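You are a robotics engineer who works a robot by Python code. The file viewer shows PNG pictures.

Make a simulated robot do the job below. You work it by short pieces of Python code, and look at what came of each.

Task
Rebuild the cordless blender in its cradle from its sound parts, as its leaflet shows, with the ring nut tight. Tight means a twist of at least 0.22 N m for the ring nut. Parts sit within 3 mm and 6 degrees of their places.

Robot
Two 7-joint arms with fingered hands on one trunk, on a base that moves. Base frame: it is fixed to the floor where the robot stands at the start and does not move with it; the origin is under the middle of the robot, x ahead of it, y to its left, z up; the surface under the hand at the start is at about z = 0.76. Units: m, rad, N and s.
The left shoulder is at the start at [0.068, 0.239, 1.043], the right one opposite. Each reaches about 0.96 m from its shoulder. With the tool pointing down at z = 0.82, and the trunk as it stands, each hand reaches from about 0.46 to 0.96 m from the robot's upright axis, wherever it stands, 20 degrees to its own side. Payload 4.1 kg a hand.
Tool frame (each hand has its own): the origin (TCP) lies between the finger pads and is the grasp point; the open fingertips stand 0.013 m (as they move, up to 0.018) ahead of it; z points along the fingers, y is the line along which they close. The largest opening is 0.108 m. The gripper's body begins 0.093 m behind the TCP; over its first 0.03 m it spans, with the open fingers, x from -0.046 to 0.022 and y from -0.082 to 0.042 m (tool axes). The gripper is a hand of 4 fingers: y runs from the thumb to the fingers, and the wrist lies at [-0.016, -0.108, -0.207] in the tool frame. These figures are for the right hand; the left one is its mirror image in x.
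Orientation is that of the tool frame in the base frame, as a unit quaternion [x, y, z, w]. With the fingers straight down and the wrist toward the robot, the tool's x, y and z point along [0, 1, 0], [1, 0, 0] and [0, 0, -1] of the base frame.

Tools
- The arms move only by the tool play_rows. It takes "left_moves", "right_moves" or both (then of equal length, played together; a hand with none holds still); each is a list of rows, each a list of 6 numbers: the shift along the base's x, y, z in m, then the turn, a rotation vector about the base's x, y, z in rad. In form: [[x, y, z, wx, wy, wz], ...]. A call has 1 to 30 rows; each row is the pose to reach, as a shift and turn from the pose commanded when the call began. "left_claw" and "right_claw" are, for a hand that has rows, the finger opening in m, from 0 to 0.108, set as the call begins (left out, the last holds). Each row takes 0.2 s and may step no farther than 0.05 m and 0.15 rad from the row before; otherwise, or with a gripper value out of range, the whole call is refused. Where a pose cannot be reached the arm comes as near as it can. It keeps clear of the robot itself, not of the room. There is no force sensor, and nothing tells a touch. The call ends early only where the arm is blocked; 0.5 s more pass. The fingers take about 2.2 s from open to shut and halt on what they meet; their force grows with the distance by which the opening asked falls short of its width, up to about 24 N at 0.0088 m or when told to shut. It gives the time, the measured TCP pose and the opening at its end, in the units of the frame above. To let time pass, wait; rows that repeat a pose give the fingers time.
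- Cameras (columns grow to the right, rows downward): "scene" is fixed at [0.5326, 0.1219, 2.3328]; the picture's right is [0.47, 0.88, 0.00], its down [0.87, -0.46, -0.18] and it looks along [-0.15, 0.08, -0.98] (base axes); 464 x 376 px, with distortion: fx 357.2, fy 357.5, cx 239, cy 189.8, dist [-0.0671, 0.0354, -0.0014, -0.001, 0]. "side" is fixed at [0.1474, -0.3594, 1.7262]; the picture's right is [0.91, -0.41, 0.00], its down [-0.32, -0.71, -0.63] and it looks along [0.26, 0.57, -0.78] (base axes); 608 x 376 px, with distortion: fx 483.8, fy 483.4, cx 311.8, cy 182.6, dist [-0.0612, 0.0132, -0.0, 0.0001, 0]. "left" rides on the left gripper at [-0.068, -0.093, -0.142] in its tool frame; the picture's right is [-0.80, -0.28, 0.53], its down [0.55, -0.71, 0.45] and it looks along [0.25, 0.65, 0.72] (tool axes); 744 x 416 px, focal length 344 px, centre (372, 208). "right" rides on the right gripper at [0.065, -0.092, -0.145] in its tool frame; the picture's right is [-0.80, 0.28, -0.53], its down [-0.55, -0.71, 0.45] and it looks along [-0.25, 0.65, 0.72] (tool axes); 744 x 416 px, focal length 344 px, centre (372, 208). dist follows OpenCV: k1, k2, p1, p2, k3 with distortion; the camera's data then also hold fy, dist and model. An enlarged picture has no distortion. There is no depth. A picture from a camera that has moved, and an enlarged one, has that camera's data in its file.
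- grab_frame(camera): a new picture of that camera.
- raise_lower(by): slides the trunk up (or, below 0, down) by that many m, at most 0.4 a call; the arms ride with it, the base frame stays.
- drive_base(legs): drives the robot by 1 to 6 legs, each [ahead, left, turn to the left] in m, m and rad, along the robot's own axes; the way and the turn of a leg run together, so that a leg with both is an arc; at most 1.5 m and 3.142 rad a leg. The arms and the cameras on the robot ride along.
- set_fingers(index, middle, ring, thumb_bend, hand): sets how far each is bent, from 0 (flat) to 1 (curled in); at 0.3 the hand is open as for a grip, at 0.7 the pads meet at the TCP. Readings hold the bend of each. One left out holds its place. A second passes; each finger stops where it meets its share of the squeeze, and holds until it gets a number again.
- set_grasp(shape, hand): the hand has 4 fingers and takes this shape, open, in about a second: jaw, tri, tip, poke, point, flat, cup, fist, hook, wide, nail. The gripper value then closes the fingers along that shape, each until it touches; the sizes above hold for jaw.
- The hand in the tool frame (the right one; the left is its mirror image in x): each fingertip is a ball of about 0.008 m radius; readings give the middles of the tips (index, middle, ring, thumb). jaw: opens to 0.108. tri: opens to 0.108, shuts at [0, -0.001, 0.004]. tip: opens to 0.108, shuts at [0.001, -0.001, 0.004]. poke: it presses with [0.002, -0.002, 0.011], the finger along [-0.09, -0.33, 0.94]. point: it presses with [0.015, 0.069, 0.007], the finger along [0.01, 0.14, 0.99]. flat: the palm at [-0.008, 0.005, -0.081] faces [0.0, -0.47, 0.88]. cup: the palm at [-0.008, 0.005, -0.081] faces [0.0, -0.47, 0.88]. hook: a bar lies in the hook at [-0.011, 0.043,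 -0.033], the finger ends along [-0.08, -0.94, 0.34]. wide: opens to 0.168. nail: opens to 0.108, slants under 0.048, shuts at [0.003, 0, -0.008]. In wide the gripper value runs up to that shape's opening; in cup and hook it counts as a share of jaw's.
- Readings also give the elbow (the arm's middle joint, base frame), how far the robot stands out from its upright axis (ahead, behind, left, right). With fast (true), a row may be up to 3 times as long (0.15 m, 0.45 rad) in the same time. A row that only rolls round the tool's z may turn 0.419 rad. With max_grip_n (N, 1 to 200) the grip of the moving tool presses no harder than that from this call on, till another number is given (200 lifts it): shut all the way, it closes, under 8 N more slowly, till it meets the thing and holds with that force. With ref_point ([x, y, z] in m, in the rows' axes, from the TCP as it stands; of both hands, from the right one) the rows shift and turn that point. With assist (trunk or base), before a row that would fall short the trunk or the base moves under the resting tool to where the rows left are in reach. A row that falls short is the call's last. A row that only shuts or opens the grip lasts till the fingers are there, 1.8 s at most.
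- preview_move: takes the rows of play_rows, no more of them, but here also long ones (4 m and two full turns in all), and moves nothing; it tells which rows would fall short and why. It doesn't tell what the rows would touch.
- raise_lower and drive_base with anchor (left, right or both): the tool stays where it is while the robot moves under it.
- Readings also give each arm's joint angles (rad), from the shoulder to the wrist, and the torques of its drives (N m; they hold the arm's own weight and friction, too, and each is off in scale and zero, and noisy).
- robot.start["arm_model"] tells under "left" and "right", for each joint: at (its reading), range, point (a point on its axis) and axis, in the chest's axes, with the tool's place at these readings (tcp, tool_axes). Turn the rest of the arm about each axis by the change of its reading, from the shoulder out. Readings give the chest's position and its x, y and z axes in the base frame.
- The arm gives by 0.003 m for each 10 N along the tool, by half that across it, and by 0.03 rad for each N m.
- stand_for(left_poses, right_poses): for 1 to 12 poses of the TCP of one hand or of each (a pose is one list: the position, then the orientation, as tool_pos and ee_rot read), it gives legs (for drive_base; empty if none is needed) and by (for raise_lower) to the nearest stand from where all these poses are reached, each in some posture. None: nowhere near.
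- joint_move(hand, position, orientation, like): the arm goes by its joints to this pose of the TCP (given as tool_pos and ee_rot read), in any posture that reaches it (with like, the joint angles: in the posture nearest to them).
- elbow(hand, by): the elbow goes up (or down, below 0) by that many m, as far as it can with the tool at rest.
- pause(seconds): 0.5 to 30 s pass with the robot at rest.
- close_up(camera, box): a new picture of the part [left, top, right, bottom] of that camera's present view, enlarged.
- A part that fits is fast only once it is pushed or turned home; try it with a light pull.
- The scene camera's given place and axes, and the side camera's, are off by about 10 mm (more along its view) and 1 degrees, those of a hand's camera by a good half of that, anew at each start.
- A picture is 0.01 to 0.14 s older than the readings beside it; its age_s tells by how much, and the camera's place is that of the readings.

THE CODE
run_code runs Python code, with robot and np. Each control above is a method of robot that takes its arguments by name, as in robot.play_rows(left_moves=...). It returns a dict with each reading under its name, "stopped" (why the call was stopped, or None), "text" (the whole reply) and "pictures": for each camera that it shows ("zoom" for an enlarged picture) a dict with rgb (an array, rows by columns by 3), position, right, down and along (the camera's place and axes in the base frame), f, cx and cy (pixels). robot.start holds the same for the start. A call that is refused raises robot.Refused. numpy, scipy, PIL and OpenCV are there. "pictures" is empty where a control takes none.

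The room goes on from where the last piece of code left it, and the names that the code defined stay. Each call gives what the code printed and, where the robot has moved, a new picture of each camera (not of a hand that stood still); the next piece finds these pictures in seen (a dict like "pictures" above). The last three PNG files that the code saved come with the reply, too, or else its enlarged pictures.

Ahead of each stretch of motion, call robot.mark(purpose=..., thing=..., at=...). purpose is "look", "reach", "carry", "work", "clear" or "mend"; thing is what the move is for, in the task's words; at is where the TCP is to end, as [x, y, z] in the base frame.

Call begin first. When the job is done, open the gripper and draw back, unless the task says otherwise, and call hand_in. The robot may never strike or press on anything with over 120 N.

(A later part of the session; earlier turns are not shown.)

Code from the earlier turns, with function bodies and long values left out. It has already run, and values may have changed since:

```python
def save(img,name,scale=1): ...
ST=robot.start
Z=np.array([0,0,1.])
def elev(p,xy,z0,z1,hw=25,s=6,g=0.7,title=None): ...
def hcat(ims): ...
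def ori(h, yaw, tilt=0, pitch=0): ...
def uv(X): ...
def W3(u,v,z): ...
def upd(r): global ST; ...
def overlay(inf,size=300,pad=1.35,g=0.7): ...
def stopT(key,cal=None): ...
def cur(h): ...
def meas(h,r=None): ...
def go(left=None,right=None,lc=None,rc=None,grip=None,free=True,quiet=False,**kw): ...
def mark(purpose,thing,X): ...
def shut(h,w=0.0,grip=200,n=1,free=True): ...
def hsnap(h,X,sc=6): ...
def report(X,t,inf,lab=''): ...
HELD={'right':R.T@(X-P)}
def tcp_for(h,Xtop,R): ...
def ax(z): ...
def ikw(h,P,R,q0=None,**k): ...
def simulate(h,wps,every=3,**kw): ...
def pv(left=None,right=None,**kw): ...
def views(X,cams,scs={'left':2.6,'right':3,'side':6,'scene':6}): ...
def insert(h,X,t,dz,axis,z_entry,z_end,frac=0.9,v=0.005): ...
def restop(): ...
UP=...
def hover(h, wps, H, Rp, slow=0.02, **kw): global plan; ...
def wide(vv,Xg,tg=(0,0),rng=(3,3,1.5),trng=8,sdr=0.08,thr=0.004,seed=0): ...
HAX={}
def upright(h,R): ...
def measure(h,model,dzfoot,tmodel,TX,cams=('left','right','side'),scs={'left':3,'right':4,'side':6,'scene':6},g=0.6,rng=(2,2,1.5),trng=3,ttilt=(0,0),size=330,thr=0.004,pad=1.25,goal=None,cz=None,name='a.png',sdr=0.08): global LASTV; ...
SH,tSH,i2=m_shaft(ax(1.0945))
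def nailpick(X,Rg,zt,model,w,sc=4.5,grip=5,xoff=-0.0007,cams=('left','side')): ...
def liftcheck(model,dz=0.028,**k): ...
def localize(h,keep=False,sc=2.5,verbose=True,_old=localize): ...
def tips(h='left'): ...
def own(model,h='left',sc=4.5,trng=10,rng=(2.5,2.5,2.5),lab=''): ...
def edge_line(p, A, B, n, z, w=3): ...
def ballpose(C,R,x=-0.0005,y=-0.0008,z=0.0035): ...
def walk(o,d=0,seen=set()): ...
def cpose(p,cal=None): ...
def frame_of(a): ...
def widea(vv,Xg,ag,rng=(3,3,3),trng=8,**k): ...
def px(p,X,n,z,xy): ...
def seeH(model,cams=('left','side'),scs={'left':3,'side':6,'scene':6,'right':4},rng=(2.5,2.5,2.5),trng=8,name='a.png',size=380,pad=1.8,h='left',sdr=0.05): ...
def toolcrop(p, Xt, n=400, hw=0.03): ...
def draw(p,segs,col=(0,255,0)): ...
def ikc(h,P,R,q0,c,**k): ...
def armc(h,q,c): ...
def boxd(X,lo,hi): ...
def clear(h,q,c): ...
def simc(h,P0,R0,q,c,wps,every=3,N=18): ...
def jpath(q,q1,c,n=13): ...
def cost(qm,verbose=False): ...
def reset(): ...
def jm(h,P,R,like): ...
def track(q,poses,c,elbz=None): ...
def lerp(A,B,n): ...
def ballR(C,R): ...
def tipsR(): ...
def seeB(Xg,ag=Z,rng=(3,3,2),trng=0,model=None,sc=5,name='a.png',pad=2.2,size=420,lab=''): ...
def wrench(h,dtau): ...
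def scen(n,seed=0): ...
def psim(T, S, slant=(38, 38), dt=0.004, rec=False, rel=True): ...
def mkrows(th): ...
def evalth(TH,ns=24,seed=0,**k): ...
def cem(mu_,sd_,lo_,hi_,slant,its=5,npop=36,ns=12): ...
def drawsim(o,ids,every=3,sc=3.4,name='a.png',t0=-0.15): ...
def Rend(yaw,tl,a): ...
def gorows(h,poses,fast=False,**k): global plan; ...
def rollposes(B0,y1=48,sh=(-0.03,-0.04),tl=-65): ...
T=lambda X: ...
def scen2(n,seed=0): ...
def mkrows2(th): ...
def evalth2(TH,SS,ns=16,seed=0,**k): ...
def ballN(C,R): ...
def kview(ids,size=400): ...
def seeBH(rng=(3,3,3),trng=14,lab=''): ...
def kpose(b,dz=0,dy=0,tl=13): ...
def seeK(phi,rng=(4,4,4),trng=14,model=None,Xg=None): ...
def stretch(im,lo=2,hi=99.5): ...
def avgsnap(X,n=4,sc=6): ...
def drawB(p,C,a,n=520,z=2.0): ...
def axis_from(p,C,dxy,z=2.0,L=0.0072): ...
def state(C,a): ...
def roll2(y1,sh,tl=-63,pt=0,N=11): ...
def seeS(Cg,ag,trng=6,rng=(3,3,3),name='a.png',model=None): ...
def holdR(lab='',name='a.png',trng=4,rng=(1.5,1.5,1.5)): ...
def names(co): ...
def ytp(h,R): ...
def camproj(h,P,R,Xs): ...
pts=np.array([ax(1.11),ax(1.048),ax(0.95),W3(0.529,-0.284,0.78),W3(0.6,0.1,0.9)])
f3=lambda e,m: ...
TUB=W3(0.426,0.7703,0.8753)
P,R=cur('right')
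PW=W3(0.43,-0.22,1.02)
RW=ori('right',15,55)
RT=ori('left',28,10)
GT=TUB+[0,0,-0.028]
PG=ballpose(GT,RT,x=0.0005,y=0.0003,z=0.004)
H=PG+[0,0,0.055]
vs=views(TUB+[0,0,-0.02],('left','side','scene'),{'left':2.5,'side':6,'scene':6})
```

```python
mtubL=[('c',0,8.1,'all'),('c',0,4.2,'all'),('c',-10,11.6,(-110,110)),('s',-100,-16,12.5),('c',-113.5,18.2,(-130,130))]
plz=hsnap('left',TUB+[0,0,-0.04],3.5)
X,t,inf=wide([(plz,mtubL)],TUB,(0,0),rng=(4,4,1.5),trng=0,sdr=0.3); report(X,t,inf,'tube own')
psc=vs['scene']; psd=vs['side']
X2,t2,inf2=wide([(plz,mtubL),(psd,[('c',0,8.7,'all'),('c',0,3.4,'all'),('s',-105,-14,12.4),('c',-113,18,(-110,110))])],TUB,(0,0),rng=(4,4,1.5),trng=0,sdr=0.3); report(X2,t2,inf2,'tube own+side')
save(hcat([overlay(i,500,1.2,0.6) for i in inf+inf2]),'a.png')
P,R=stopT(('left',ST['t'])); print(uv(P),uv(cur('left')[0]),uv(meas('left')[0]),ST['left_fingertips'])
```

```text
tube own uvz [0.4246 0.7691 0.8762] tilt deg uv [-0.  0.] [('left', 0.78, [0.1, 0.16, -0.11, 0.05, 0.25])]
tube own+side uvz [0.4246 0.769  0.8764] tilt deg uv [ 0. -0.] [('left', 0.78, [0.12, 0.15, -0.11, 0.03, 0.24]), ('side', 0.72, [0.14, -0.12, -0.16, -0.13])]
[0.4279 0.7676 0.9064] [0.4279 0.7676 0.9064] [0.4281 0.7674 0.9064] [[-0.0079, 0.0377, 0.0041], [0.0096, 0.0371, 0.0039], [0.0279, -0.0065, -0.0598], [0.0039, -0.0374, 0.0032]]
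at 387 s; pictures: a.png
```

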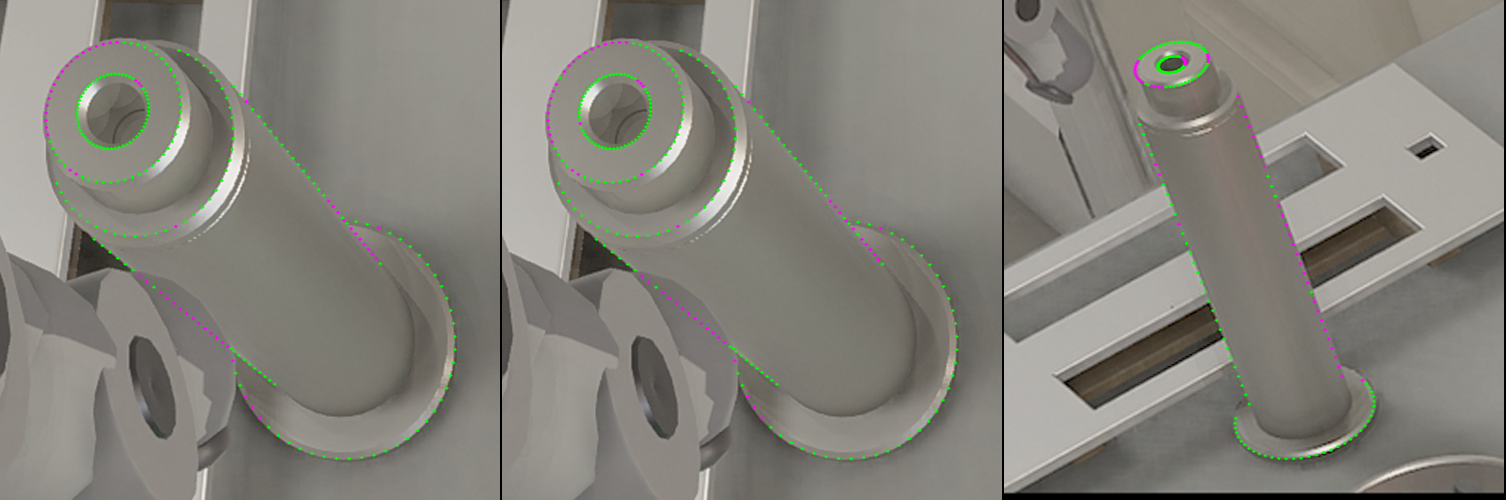

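```python
TUB=X.copy(); GT=TUB+[0,0,-0.028]; PG=ballpose(GT,RT,x=0.001,y=0.0005,z=0.0045)
go(left=[(PG+[0,0,0.035],RT),(PG,RT)],lc=0.042,vmax=0.015,v0=0.004,v1=0.003,rnd=0.004,acc=0.006)
P,R=stopT(('left',ST['t'])); HELD['left']=R.T@(TUB-P); HAX['left']=R.T@Z
mtubH=[('c',0,8.2,'all'),('c',0,4.35,'all'),('c',-10,11.5,(-110,110)),('s',-22,-15,12.5),('c',-113.5,18.4,(20,130))]
plz=hsnap('left',TUB+[0,0,-0.04],2.5)
X,t,inf=wide([(plz,mtubH[:4])],TUB,(0,0),rng=(3,3,0),trng=0,sdr=0.05); report(X,t,inf,'tube own'); print('grip point in tool',(R.T@(X+[0,0,-0.028]-P)*1e3).round(1)); tips()
save(hcat([plz['rgb'],overlay(inf[0],416,1.2,0.6)]),'a.png')
```

```text
left t 388.4 uvz [0.4232 0.7695 0.8524] meas-cmd [-1.9  1.5 -0.6] [-0.  1. -1.] w 0.0407 q [ 0.23  1.38 -0.24  1.26  1.35 -0.83  0.38] elb [-0.    0.61  1.08]
tube own uvz [0.4261 0.7689 0.8762] tilt deg uv [-0.  0.] [('left', 0.86, [0.02, -0.0, 0.03, 0.01])]
grip point in tool [-1.1  2.3  4.5]
   tips [-0.0097, 0.0279, 0.0052] [0.0024, -0.0295, 0.0034] dist 0.0574 bend [0.54, 0.54, 0.95, 0.55] tq [10.98 27.99  8.9   0.98 -1.02  0.86  0.03]
at 388 s; pictures: scene, left, side, a.png
```

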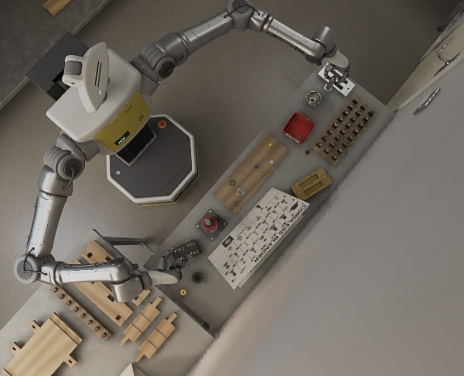

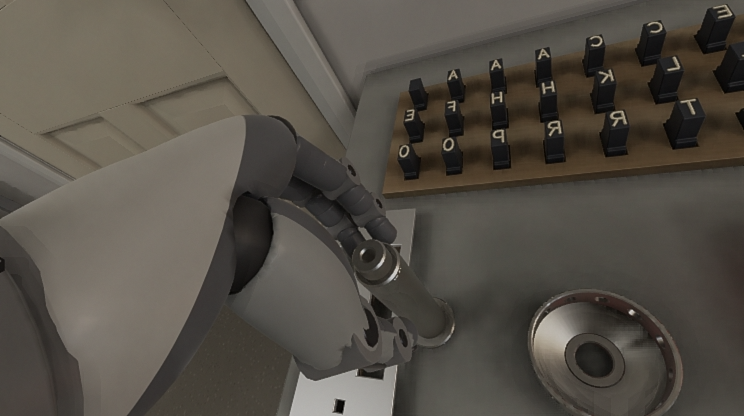

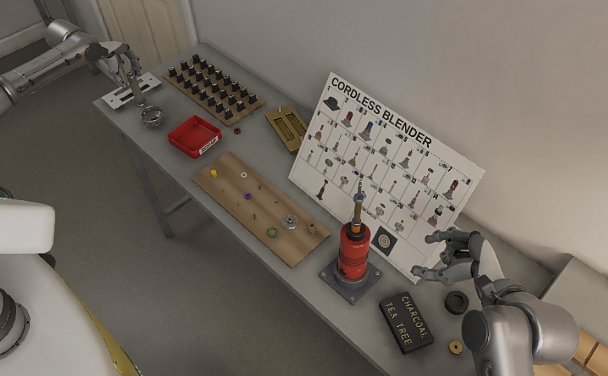

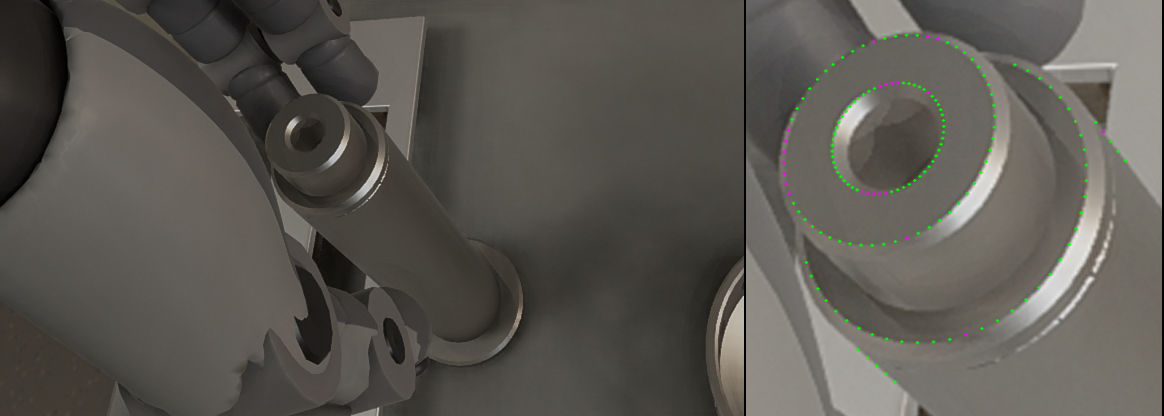

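```python
P,R=cur('left'); print(ST['left_fingertips'])
go(left=[(P+R@np.array([-0.0008,0.0019,0]),R)],lc=0.0,grip=6,nmin=2)
shut('left',0.0,6,n=3,free=False); tips(); print(ST['left_fingertips'])
TUB=X.copy(); P,R=stopT(('left',ST['t'])); HELD['left']=R.T@(TUB-P); HAX['left']=R.T@Z
i1=own(mtubH,sc=2.5,trng=3,rng=(2.5,2.5,1.5),lab='gripped'); save(hcat([i1['p']['rgb'],overlay(i1,416,1.2,0.6)]),'a.png')
```

```text
[[-0.0097, 0.0279, 0.0052], [0.0094, 0.0289, 0.0038], [0.0279, -0.0065, -0.0598], [0.0024, -0.0295, 0.0034]]
left t 389.3 uvz [0.4249 0.7697 0.8531] meas-cmd [-1.  -0.1  1.4] [ 0.  1. -0.] w 0.0192 q [ 0.24  1.38 -0.24  1.26  1.34 -0.84  0.38] elb [-0.    0.61  1.08]
left t 390.4 uvz [0.4249 0.7697 0.8531] meas-cmd [-0.3  0.1  1. ] [ 0.  1. -0.] w 0.0156 q [ 0.24  1.38 -0.25  1.26  1.34 -0.84  0.38] elb [-0.    0.6   1.08]
   tips [-0.009, 0.0178, 0.004] [0.0012, -0.0177, 0.0029] dist 0.0355 bend [0.63, 0.64, 1.0, 0.64] tq [11.84 28.13  8.97  0.64 -1.02  0.88  0.02]
[[-0.009, 0.0178, 0.004], [0.0088, 0.0146, 0.0051], [0.0265, -0.0069, -0.0664], [0.0012, -0.0177, 0.0029]]
gripped t 390.4 in hand mm [ -5.13   0.38 -22.83] axis [-0.175  0.004 -0.985] inl 0.82 [ 0.01 -0.01  0.    0.02 -0.  ]
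at 390 s; pictures: scene, left, side, a.png
```

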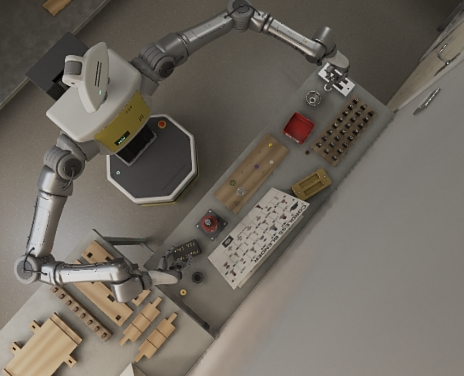

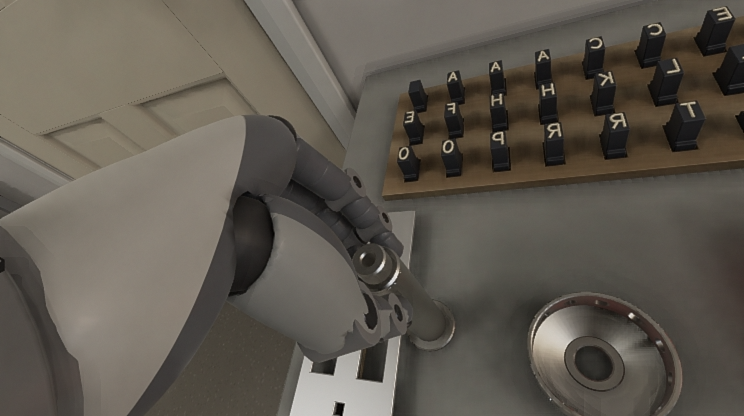

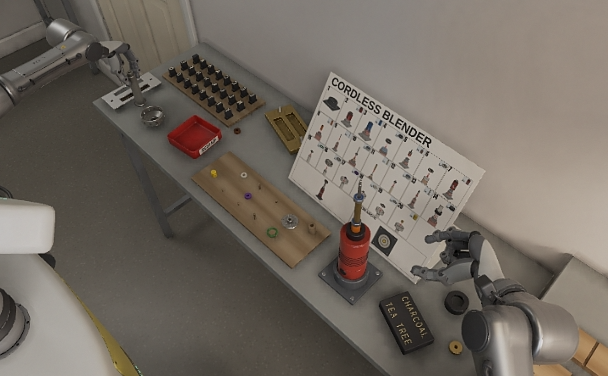

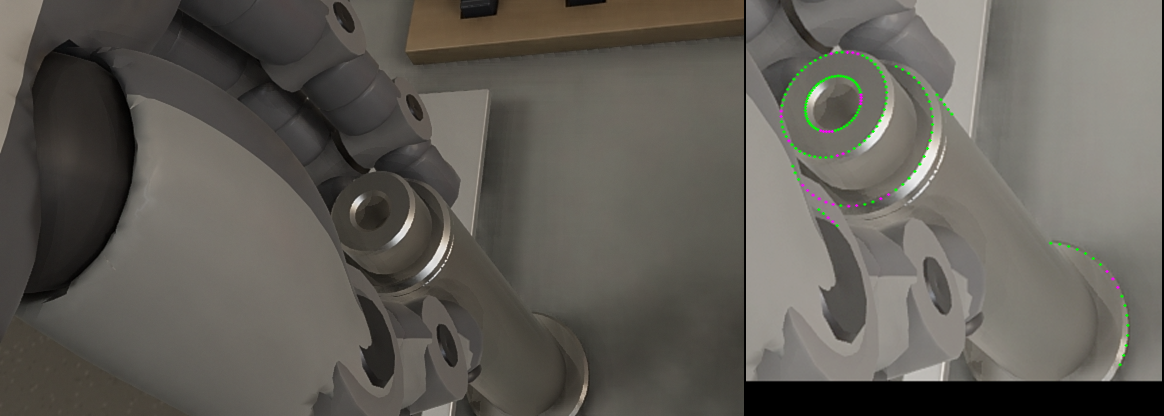

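```python
mark('carry','steel tube',ax(1.04))
P,R=cur('left')
gorows('left',[(P,R),(P+[0,0,0.002],R),(P+[0,0,0.008],R),(P+[0,0,0.018],R),(P+[0,0,0.032],R),(P+[0,0,0.045],R),(P+[0,0,0.052],R)],lc=0.0,grip=12)
tips(); print(ST['left_fingertips'])
i1=own(mtubH,sc=2.5,trng=4,rng=(2.5,2.5,2.5),lab='lifted'); save(hcat([i1['p']['rgb'],overlay(i1,416,1.2,0.6)]),'a.png')
Rp=upright('left',ori('left',-40,10)); H=tcp_for('left',ax(1.095+0.012+0.116),Rp)
wps=[(W3(0.41,0.62,1.03),ori('left',18,10)),(W3(0.41,0.25,1.17),ori('left',-15,10)),(W3(0.425,0.0,1.225),Rp),(H+[0,0,0.01],Rp),(H,Rp)]
simulate('left',wps); pv(left=wps)
```

```text
left t 392.3 uvz [0.4249 0.7705 0.9049] meas-cmd [ 0.2  1.9 -0.3] [-0.  1.  0.] w 0.016 q [ 0.26  1.44 -0.21  1.29  1.39 -0.91  0.39] elb [-0.    0.61  1.11]
   tips [-0.0082, 0.0159, 0.0043] [0.0007, -0.017, 0.0027] dist 0.0329 bend [0.64, 0.65, 1.0, 0.64] tq [11.66 29.53  9.42  0.47 -1.03  1.08  0.04]
[[-0.0082, 0.0159, 0.0043], [0.009, 0.0151, 0.0038], [0.0268, -0.0043, -0.0708], [0.0007, -0.017, 0.0027]]
lifted t 392.3 in hand mm [ -3.84   0.95 -23.54] axis [-0.121  0.017 -0.993] inl 0.79 [ 0.01 -0.02 -0.01 -0.   -0.  ]
2 [0.418 0.704 0.96 ] leaf 0.509 e 0.0 q [ 0.1  1.6 -0.1  1.5  1.4 -0.9  0.5] elbow [-0.03  0.62  1.15] fore [0.3  0.64 1.15] wrist [0.3  0.71 1.16]
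5 [0.41  0.61  1.034] leaf 0.43 e 0.0 q [ 0.   1.7  0.1  1.8  1.5 -1.   0.7] elbow [-0.05  0.61  1.2 ] fore [0.28 0.57 1.22] wrist [0.29 0.63 1.23]
8 [0.41  0.498 1.076] leaf 0.332 e 0.0 q [ 0.2  1.7 -0.   2.   1.5 -1.1  0.7] elbow [-0.03  0.61  1.22] fore [0.27 0.48 1.26] wrist [0.3  0.54 1.28]
11 [0.41  0.386 1.119] leaf 0.261 e 0.0 q [ 0.7  1.6 -0.2  2.2  1.5 -1.3  0.8] elbow [0.03 0.6  1.19] fore [0.26 0.4  1.3 ] wrist [0.3  0.44 1.32]
14 [0.41  0.274 1.161] leaf 0.238 e 0.0 q [ 1.   1.4 -0.4  2.2  1.5 -1.5  0.9] elbow [0.12 0.57 1.19] fore [0.27 0.31 1.34] wrist [0.32 0.35 1.36]
17 [0.415 0.158 1.19 ] leaf 0.246 e 0.0 q [ 1.3  1.1 -0.5  2.2  1.5 -1.5  0.9] elbow [0.21 0.5  1.2 ] fore [0.28 0.23 1.37] wrist [0.33 0.25 1.39]
20 [0.423 0.042 1.216] leaf 0.258 e 0.0 q [ 1.5  0.9 -0.7  2.   1.5 -1.5  0.9] elbow [0.27 0.42 1.23] fore [0.3  0.13 1.39] wrist [0.36 0.14 1.42]
23 [ 0.428 -0.054  1.213] leaf 0.251 e 0.0 q [ 1.6  0.7 -0.8  1.9  1.5 -1.5  0.9] elbow [0.3  0.34 1.25] fore [0.31 0.04 1.39] wrist [0.37 0.05 1.42]
25 [ 0.43  -0.074  1.199] leaf 0.239 e 0.0 q [ 1.6  0.7 -0.8  1.9  1.4 -1.4  0.9] elbow [0.3  0.33 1.24] fore [0.31 0.02 1.37] wrist [0.37 0.03 1.4 ]
26 rows: ['every row is in reach']
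at 392 s; pictures: scene, left, side, a.png
```

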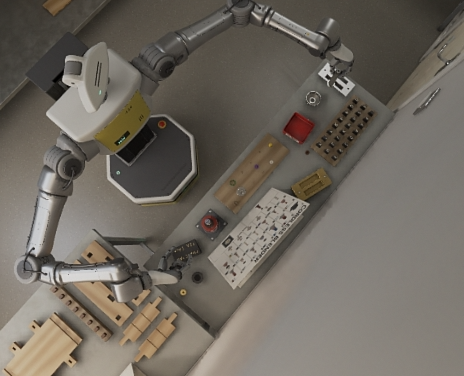

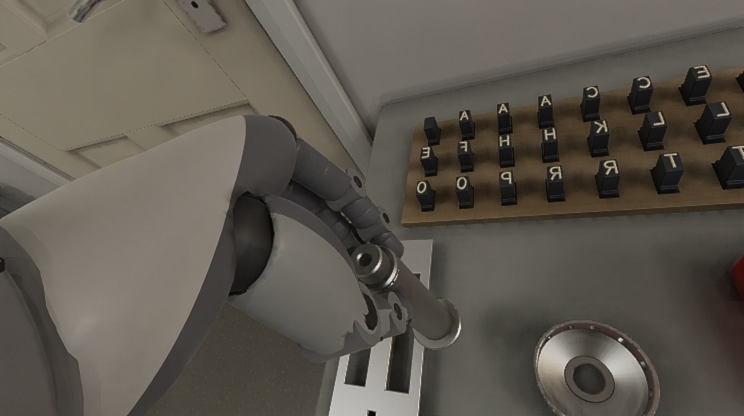

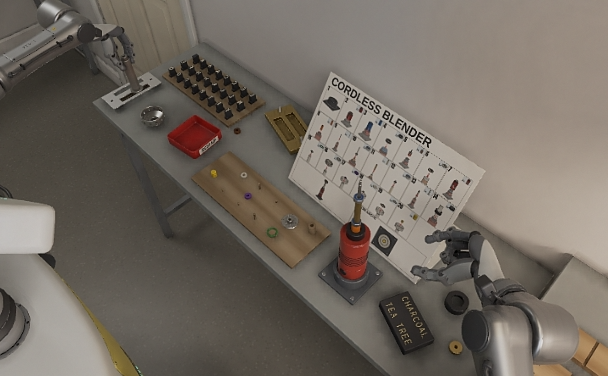

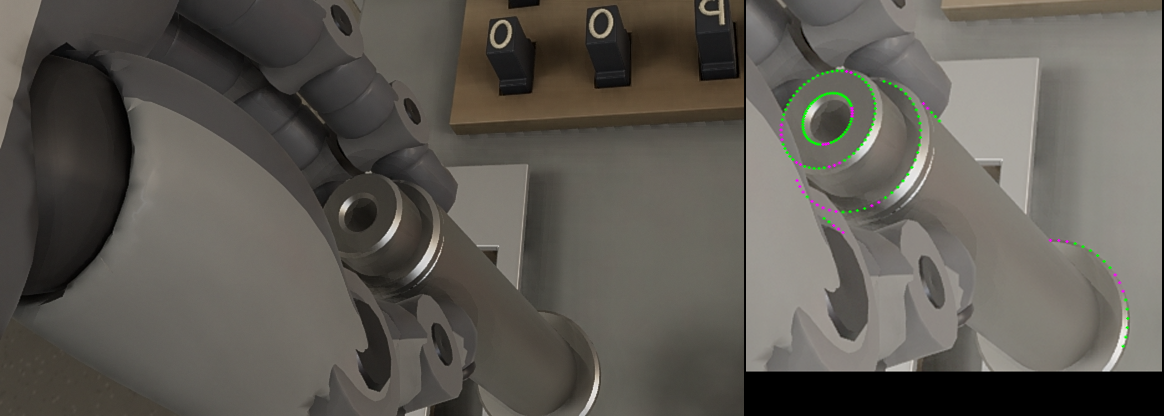

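```python
hover('left',wps[:3],H,Rp,slow=0.008,vmax=0.045,wmax=0.12,rnd=0.05)
tips(); print(ST['left_fingertips'])
mtub={'left':mtubH,'side':[('c',0,8.7,(-100,100)),('s',-105,-45,12.45),('c',-114.5,18.2,(-100,100))],'right':[('s',-105,-45,12.45),('c',-114.3,18.2,(-100,100))]}
mb2={'left':None,'side':[('c',0,7.9,(-130,130)),('c',0,5.2,(-130,130)),('c',-7.6,9.4,(-70,70)),('s',12,30,2.95)],'right':[('c',0,7.9,(-130,130)),('c',0,5.2,(-130,130)),('c',-7.6,9.4,(-70,70)),('s',12,30,2.95)]}
B2=W3(0.4288,-0.0749,1.0486)
X,t=measure('left',mtub,-0.116,mb2,B2,scs={'left':2.2,'right':2,'side':4.5},trng=4,rng=(3,3,2),size=450,cz=1.12,goal=SH)
```

```text
left t 398.9 uvz [ 0.4304 -0.0724  1.1991] meas-cmd [ 0.8  1.7 -0.1] [-0. -1.  3.] w 0.0157 q [ 1.57  0.62 -0.76  1.91  1.37 -1.54  0.92] elb [0.31 0.32 1.22]
   tips [-0.0104, 0.0158, 0.0044] [0.0007, -0.017, 0.0027] dist 0.0328 bend [0.64, 0.65, 1.0, 0.64] tq [22.22  8.33  9.54 -1.75 -1.39  0.8  -0.01]
[[-0.0104, 0.0158, 0.0044], [0.0088, 0.0148, 0.0048], [0.0268, -0.0043, -0.0708], [0.0007, -0.017, 0.0027]]
  lock right [-0.   0.3  0.1] 0.69;  lock side [ 0.1  0.  -0. ] 0.92;
held uvz [ 0.4299 -0.0737  1.2248] tilt deg uv [0.03 0.69] [('left', 0.7, [-0.18, -0.15, -0.1, 0.07, 0.04]), ('right', 0.47, [0.08, -0.01]), ('side', 0.5, [0.0, 0.08, 0.12])]
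FOOT - TARGET mm [ 1.03 -0.14 13.82]  vs guess [-0.3  0.5  1.8] [-0.1  0.5]
at 399 s; pictures: scene, left, side, a.png
```

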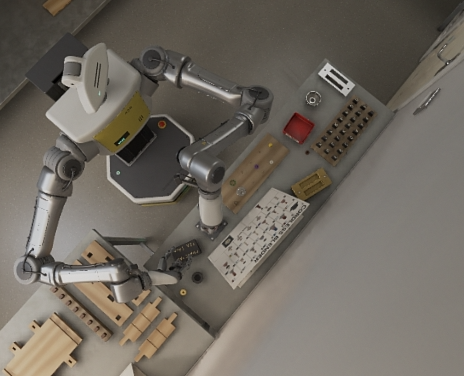

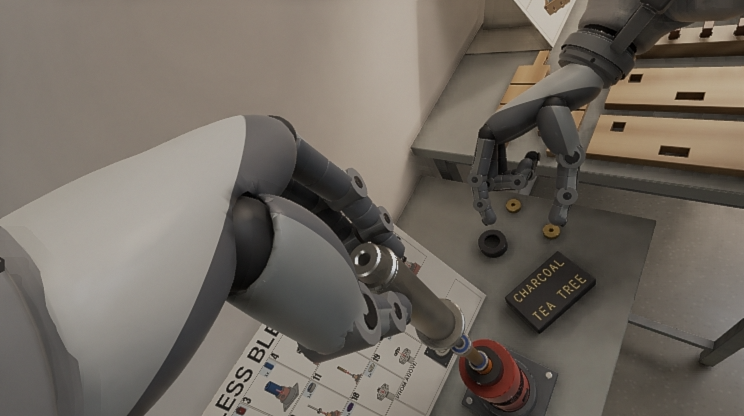

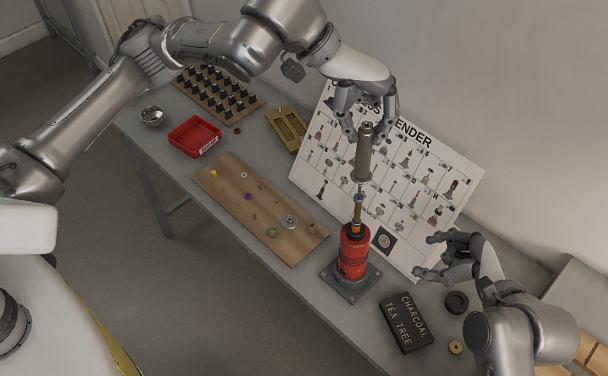

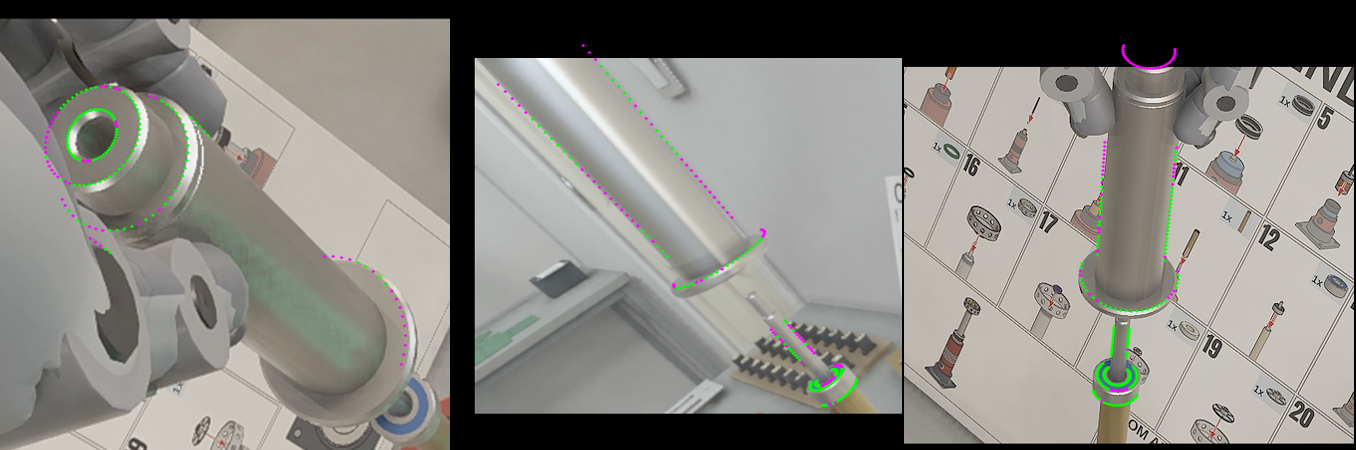

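```python
mtub={'left':[('c',0,8.2,(-100,160)),('c',0,4.35,'all'),('c',-10,11.5,(-60,110)),('c',-114.2,18.45,(20,130)),('s',-100,-45,12.5,(1,))],'side':[('s',-105,-45,12.45),('c',-114.3,18.3,(70,130)),('c',-114.3,18.3,(-130,-70)),('c',-116.3,18.3,(-70,70))],'right':[('s',-105,-45,12.45),('c',-116.3,18.3,(-70,70))]}
X,t=measure('left',mtub,-0.1167,mb2,B2,scs={'left':2.2,'right':2,'side':4.5},trng=3,rng=(3,3,4),size=450,cz=1.13,goal=SH)
save(hcat([elev(LASTV['right'],SH,1.04,1.2,hw=28,s=5),elev(LASTV['side'],SH,1.04,1.2,hw=28,s=5),elev(LASTV['left'],SH,1.04,1.2,hw=28,s=5)]),'b.png')
```

```text
lock right [0.1 0.5 0.1] 0.48;  lock side [ 0.  0. -0.] 0.92;
held uvz [ 0.4314 -0.0741  1.2229] tilt deg uv [1.42 0.72] [('left', 0.89, [-0.03, -0.04, -0.0, 0.07, 0.01]), ('right', 0.76, [0.15, 0.0]), ('side', 0.81, [0.03, 0.08, 0.14, -0.11])]
FOOT - TARGET mm [-0.37 -0.6  11.22]  vs guess [ 1.4 -0.4 -1.9] [1.3 0.5]
at 399 s; pictures: a.png, b.png
```

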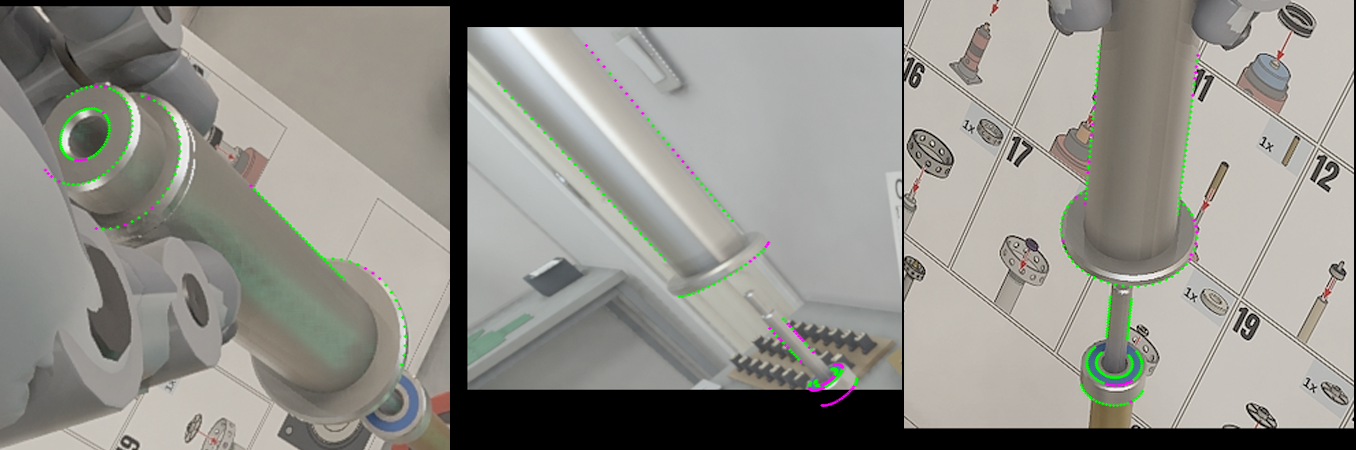

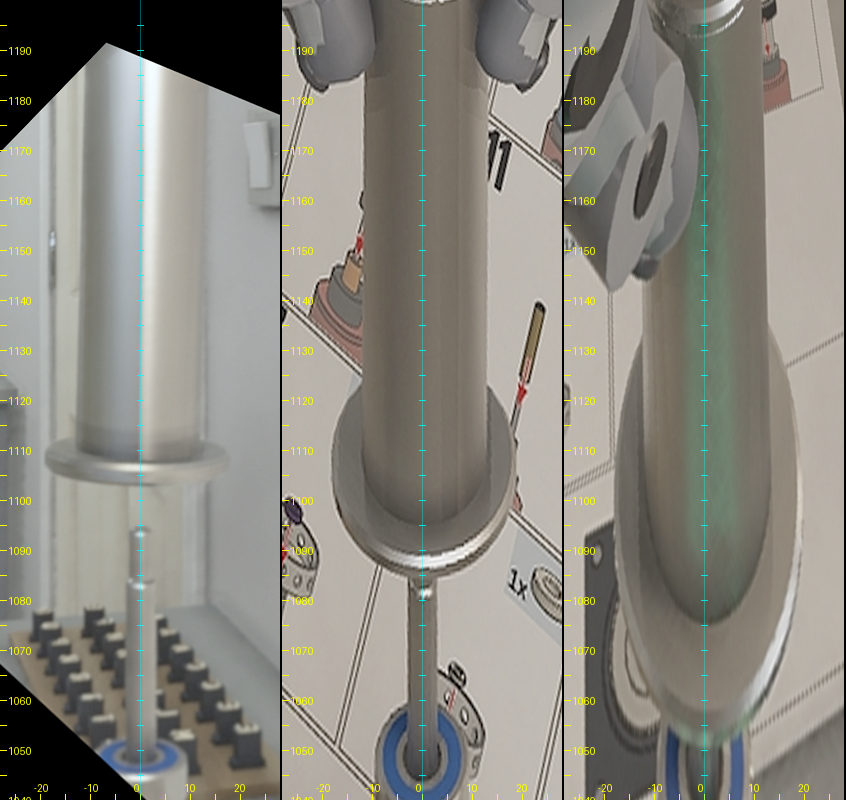

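```python
insert('left',X,t,-0.1167,B2,1.09,1.056,frac=1.0,v=0.01)
mb3={'left':None,'side':[('s',-60,-25,6.0),('c',-74-7.6,9.4,(-70,70)),('c',-74,7.9,(-120,120))],'right':[('s',-45,-12,6.0),('c',-7.6,9.4,(-70,70))]}
X,t=measure('left',mtub,-0.1167,mb3,B2,scs={'left':2.2,'right':2,'side':4.0},trng=2,rng=(2,2,2),size=450,cz=1.075,goal=B2)
save(hcat([elev(LASTV['right'],SH,1.0,1.14,hw=28,s=5),elev(LASTV['side'],SH,1.0,1.14,hw=28,s=5),elev(LASTV['left'],SH,1.0,1.14,hw=28,s=5)]),'b.png')
```

```text
left t 401.0 uvz [ 0.4284 -0.0729  1.1489] meas-cmd [-1.1 -2.8  0.1] [0. 1. 0.] w 0.0156 q [ 1.49  0.62 -0.82  2.    1.26 -1.5   0.96] elb [0.31 0.33 1.19]
  lock right [ 0.2  0.2 -0.1] 0.91;  lock side [ 0.2 -0.4  0. ] 0.85;
held uvz [ 0.4271 -0.0763  1.1728] tilt deg uv [ 0.52 -0.11] [('left', 0.86, [-0.04, -0.07, -0.05, 0.06, 0.0]), ('right', 0.81, [-0.08, 0.1]), ('side', 0.91, [-0.01, 0.03, 0.11, -0.04])]
FOOT - TARGET mm [-2.74 -1.2   7.53]  vs guess [-0.2  0.1  0.6] [0.4 0.2]
at 401 s; pictures: scene, left, side, a.png, b.png
```

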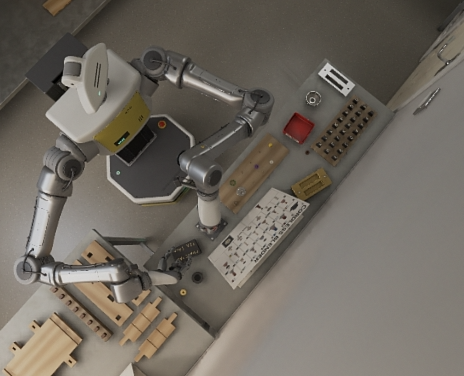

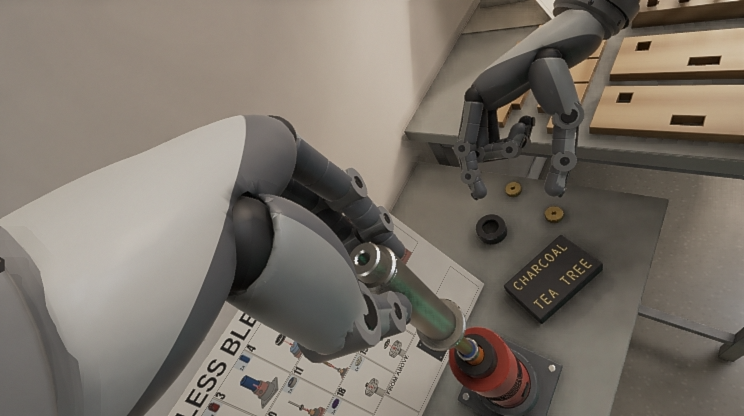

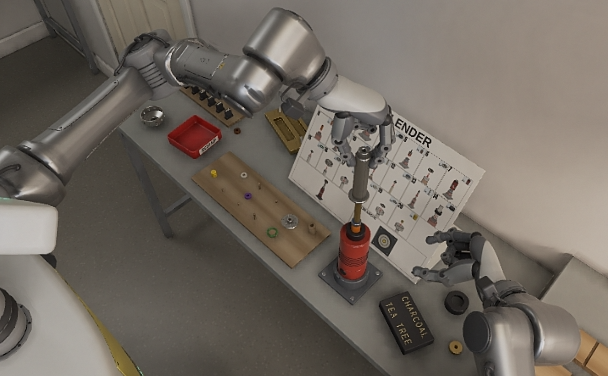

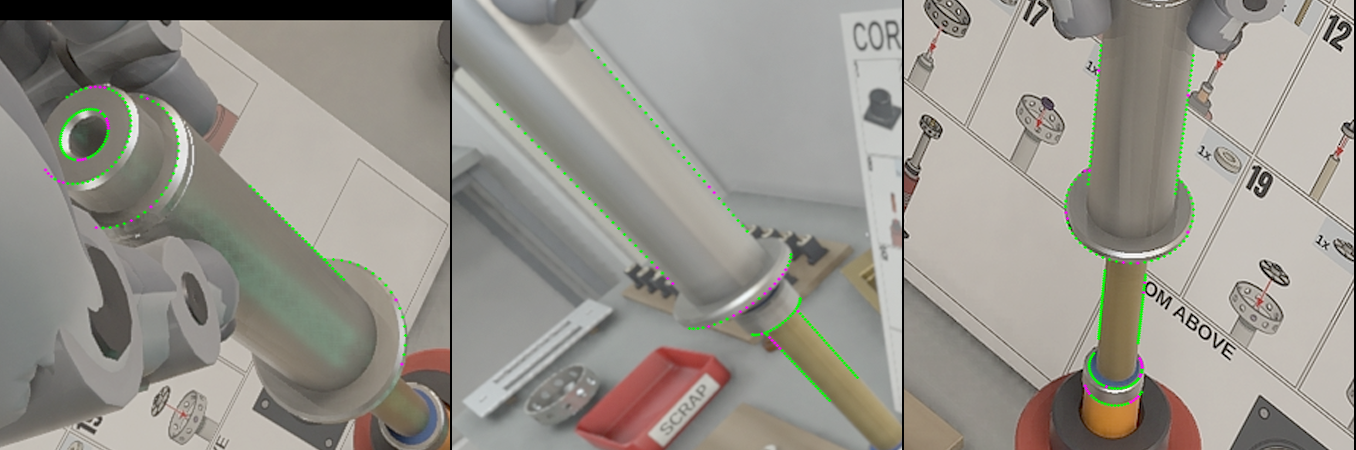

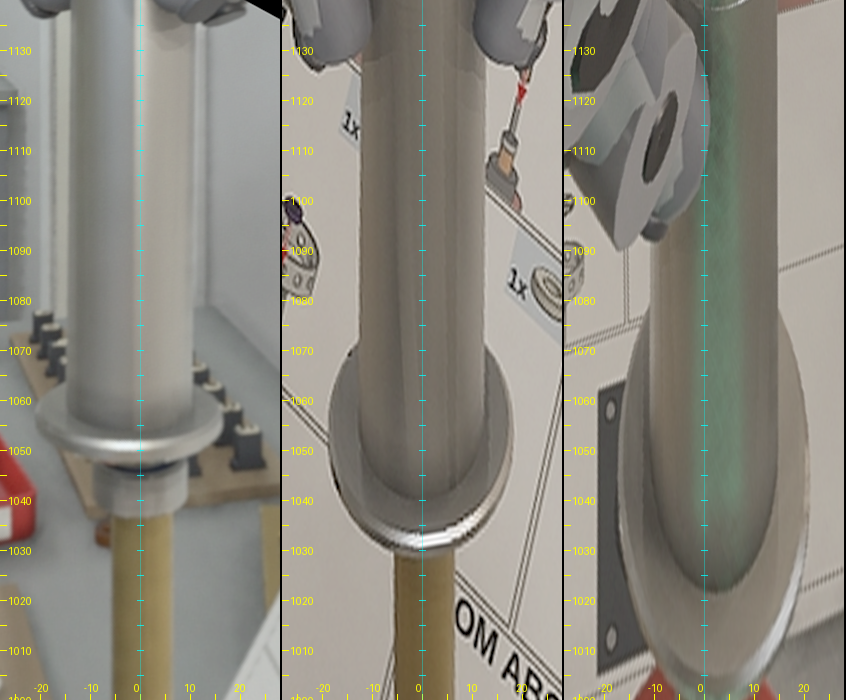

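```python
insert('left',X,t,-0.1167,B2,1.0535,1.005,frac=0.9,v=0.006)
mb4={'left':None,'side':[('c',-100.2,18.8,(-120,120)),('c',-118.2,18.6,(-80,80))],'right':[('s',-116,-102,18.9),('c',-118.5,18.9,(-80,80)),('c',-81.6,9.4,(-70,70))]}
X,t=measure('left',mtub,-0.1167,mb4,B2,scs={'left':2.2,'right':1.8,'side':4.0},trng=2,rng=(2,2,3),size=450,cz=1.02,goal=ax(0.975))
save(hcat([elev(LASTV['right'],SH,0.94,1.11,hw=28,s=4),elev(LASTV['side'],SH,0.94,1.11,hw=28,s=4)]),'b.png'); tips()
```

```text
left t 403.5 uvz [ 0.4304 -0.0715  1.0978] meas-cmd [-1.3 -2.3 -0.7] [ 3. -1.  0.] w 0.0157 q [ 1.4   0.61 -0.87  2.05  1.16 -1.46  0.97] elb [0.31 0.34 1.15]
  lock right [ 1.1  1.3 -0.2] 0.7;  lock side [ 0.6 -0.1  0. ] 0.98;
held uvz [ 0.43   -0.0739  1.1214] tilt deg uv [0.06 0.22] [('left', 0.85, [-0.03, -0.05, -0.05, 0.03, -0.01]), ('right', 0.76, [0.07, 0.09]), ('side', 0.85, [-0.02, 0.01, 0.1, -0.04])]
FOOT - TARGET mm [ 0.54  0.73 29.73]  vs guess [ 0.2  0.4 -0.1] [0.1 0.4]
   tips [-0.0087, 0.0159, 0.004] [0.0007, -0.017, 0.0027] dist 0.0329 bend [0.64, 0.65, 1.0, 0.64] tq [21.71  7.93  9.91 -0.2  -1.52  0.66  0.  ]
at 404 s; pictures: scene, left, side, a.png, b.png
```

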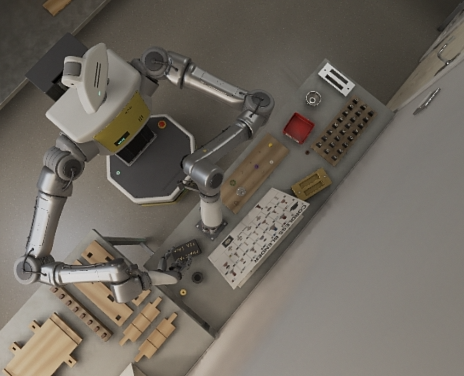

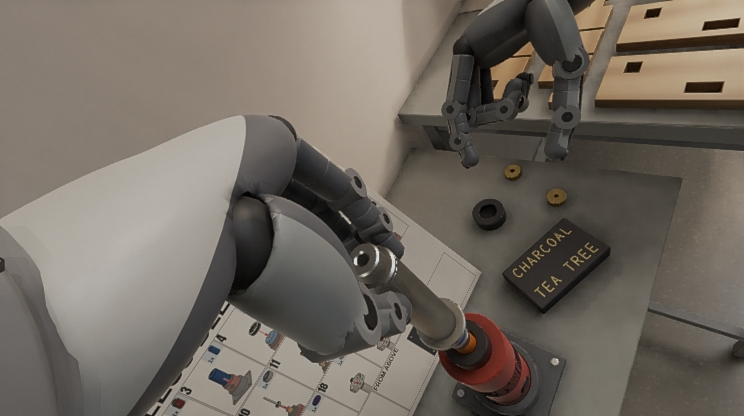

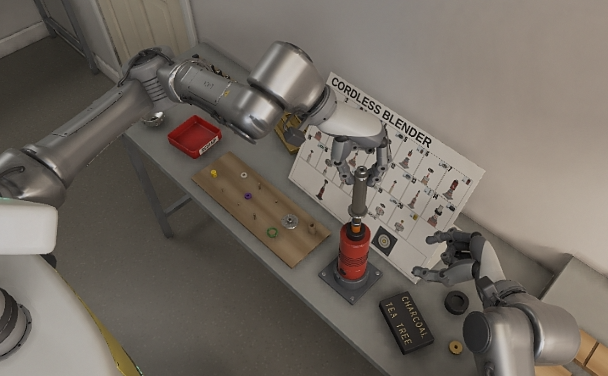

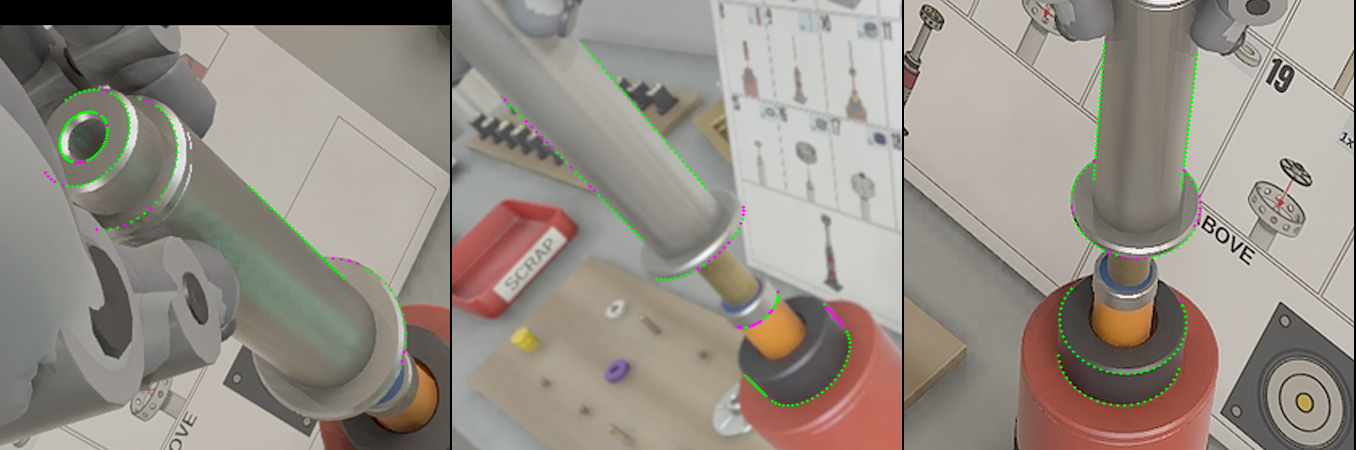

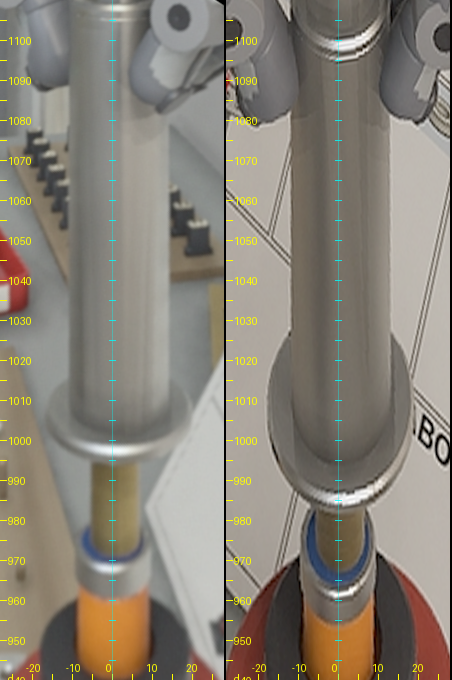

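```python
P,R=cur('left'); d=W3(-0.0014,-0.0003,0)
go(left=[(P+d+[0,0,-0.008],R),(P+d+[0,0,-0.058],R)],vmax=0.006,v0=0.003,v1=0.002,rnd=0.001,acc=0.003,free=False)
mtub2=dict(mtub)
X,t=measure('left',mtub2,-0.1167,None,B2,scs={'left':2.2,'right':1.8,'side':4.0},trng=2,rng=(2,2,3),size=450,cz=1.0,goal=UP)
save(hcat([elev(LASTV['right'],SH,0.92,1.11,hw=32,s=4),elev(LASTV['side'],SH,0.92,1.11,hw=32,s=4)]),'b.png'); tips()
```

```text
left t 406.2 uvz [ 0.429  -0.0718  1.0398] meas-cmd [-2.6 -0.9  2.2] [ 4. -3. -0.] w 0.0158 q [ 1.3   0.6  -0.94  2.09  1.04 -1.41  0.98] elb [0.31 0.34 1.11]

held uvz [ 0.4275 -0.0738  1.0654] tilt deg uv [-0.16  0.07] [('left', 0.81, [-0.02, -0.03, 0.04, 0.21, 0.04]), ('right', 0.8, [-0.03, -0.05]), ('side', 0.85, [0.01, 0.07, 0.12, -0.08])]
FOOT - TARGET mm [-1.59  1.13  0.33]  vs guess [ 0.6 -0.3 -0.7] [-0.  -0.3]
   tips [-0.0087, 0.0159, 0.004] [0.0007, -0.017, 0.0027] dist 0.0329 bend [0.64, 0.65, 1.0, 0.64] tq [20.47  7.46  8.67 -0.42 -0.95  0.4  -0.07]
at 406 s; pictures: scene, left, side, a.png, b.png
```

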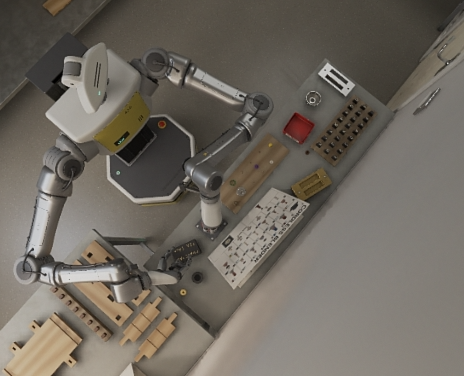

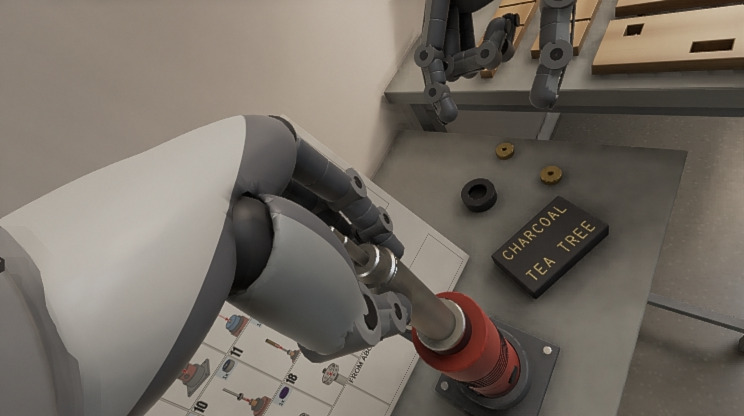

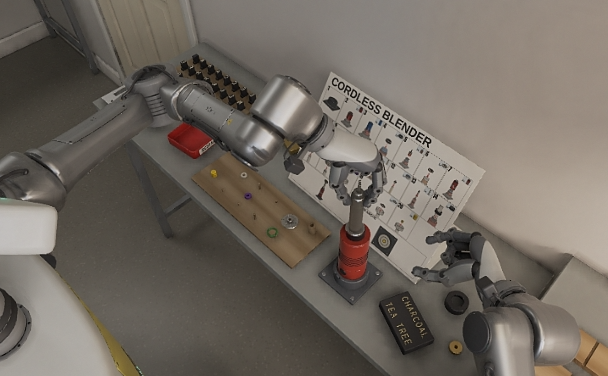

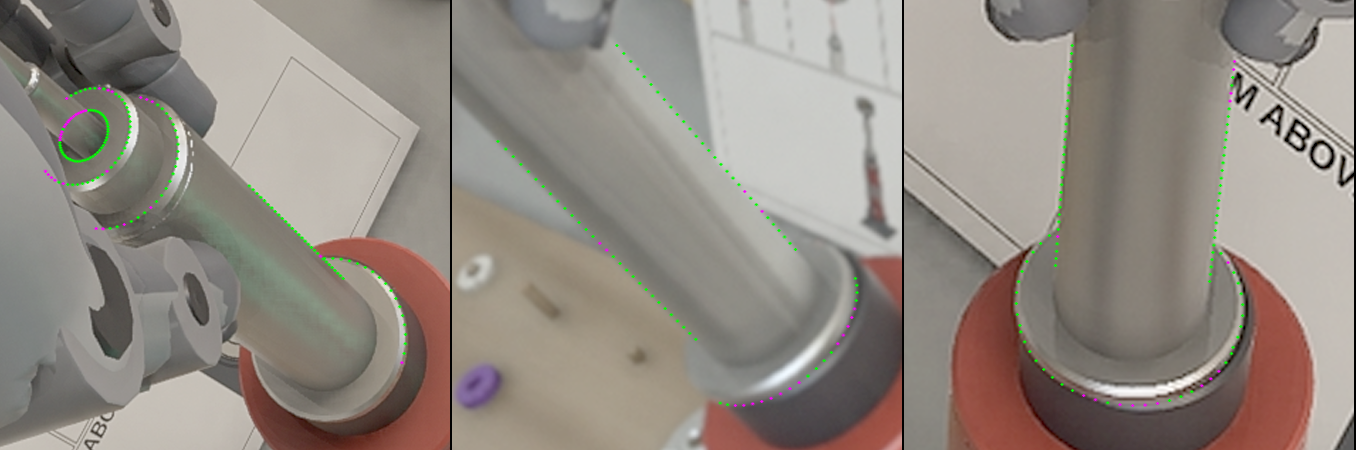

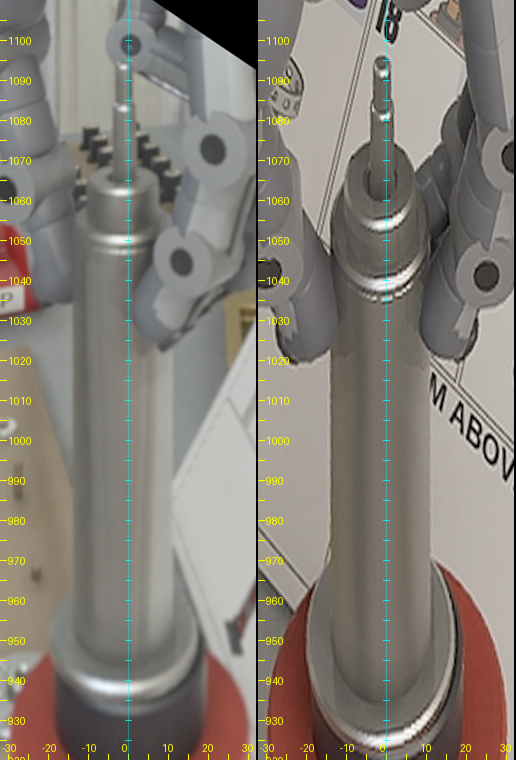

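```python
P,R=cur('left')
gorows('left',[(P+W3(0.0008,-0.0005,0.001),R),(P+W3(0.0018,-0.0011,0.001),R),(P+W3(0.0018,-0.0011,-0.0005),R)],free=False)
X,t=measure('left',mtub2,-0.1167,None,B2,scs={'left':2.2,'right':1.8,'side':4.0},trng=2,rng=(2,2,1),size=450,cz=1.0,goal=UP)
save(hcat([elev(LASTV['right'],SH,0.92,1.11,hw=32,s=4),elev(LASTV['side'],SH,0.92,1.11,hw=32,s=4)]),'b.png'); tips()
```

```text
left t 407.3 uvz [ 0.4308 -0.0729  1.0393] meas-cmd [-2.  -1.8  2.5] [ 4. -4.  0.] w 0.0159 q [ 1.31  0.6  -0.94  2.08  1.04 -1.41  0.98] elb [0.3  0.34 1.11]

held uvz [ 0.4294 -0.0755  1.0655] tilt deg uv [ 0.36 -0.36] [('left', 0.81, [0.0, 0.02, 0.04, 0.24, 0.07]), ('right', 0.66, [-0.09, -0.08]), ('side', 0.8, [0.01, 0.05, 0.12, -0.08])]
FOOT - TARGET mm [-0.7   0.41  0.36]  vs guess [0.1 0.  0.3] [ 0.7 -0.1]
   tips [-0.0087, 0.0159, 0.004] [0.0007, -0.017, 0.0027] dist 0.0329 bend [0.64, 0.65, 1.0, 0.63] tq [18.78  6.96  7.66 -0.84 -0.97  0.38 -0.02]
at 407 s; pictures: scene, side, a.png, b.png
```

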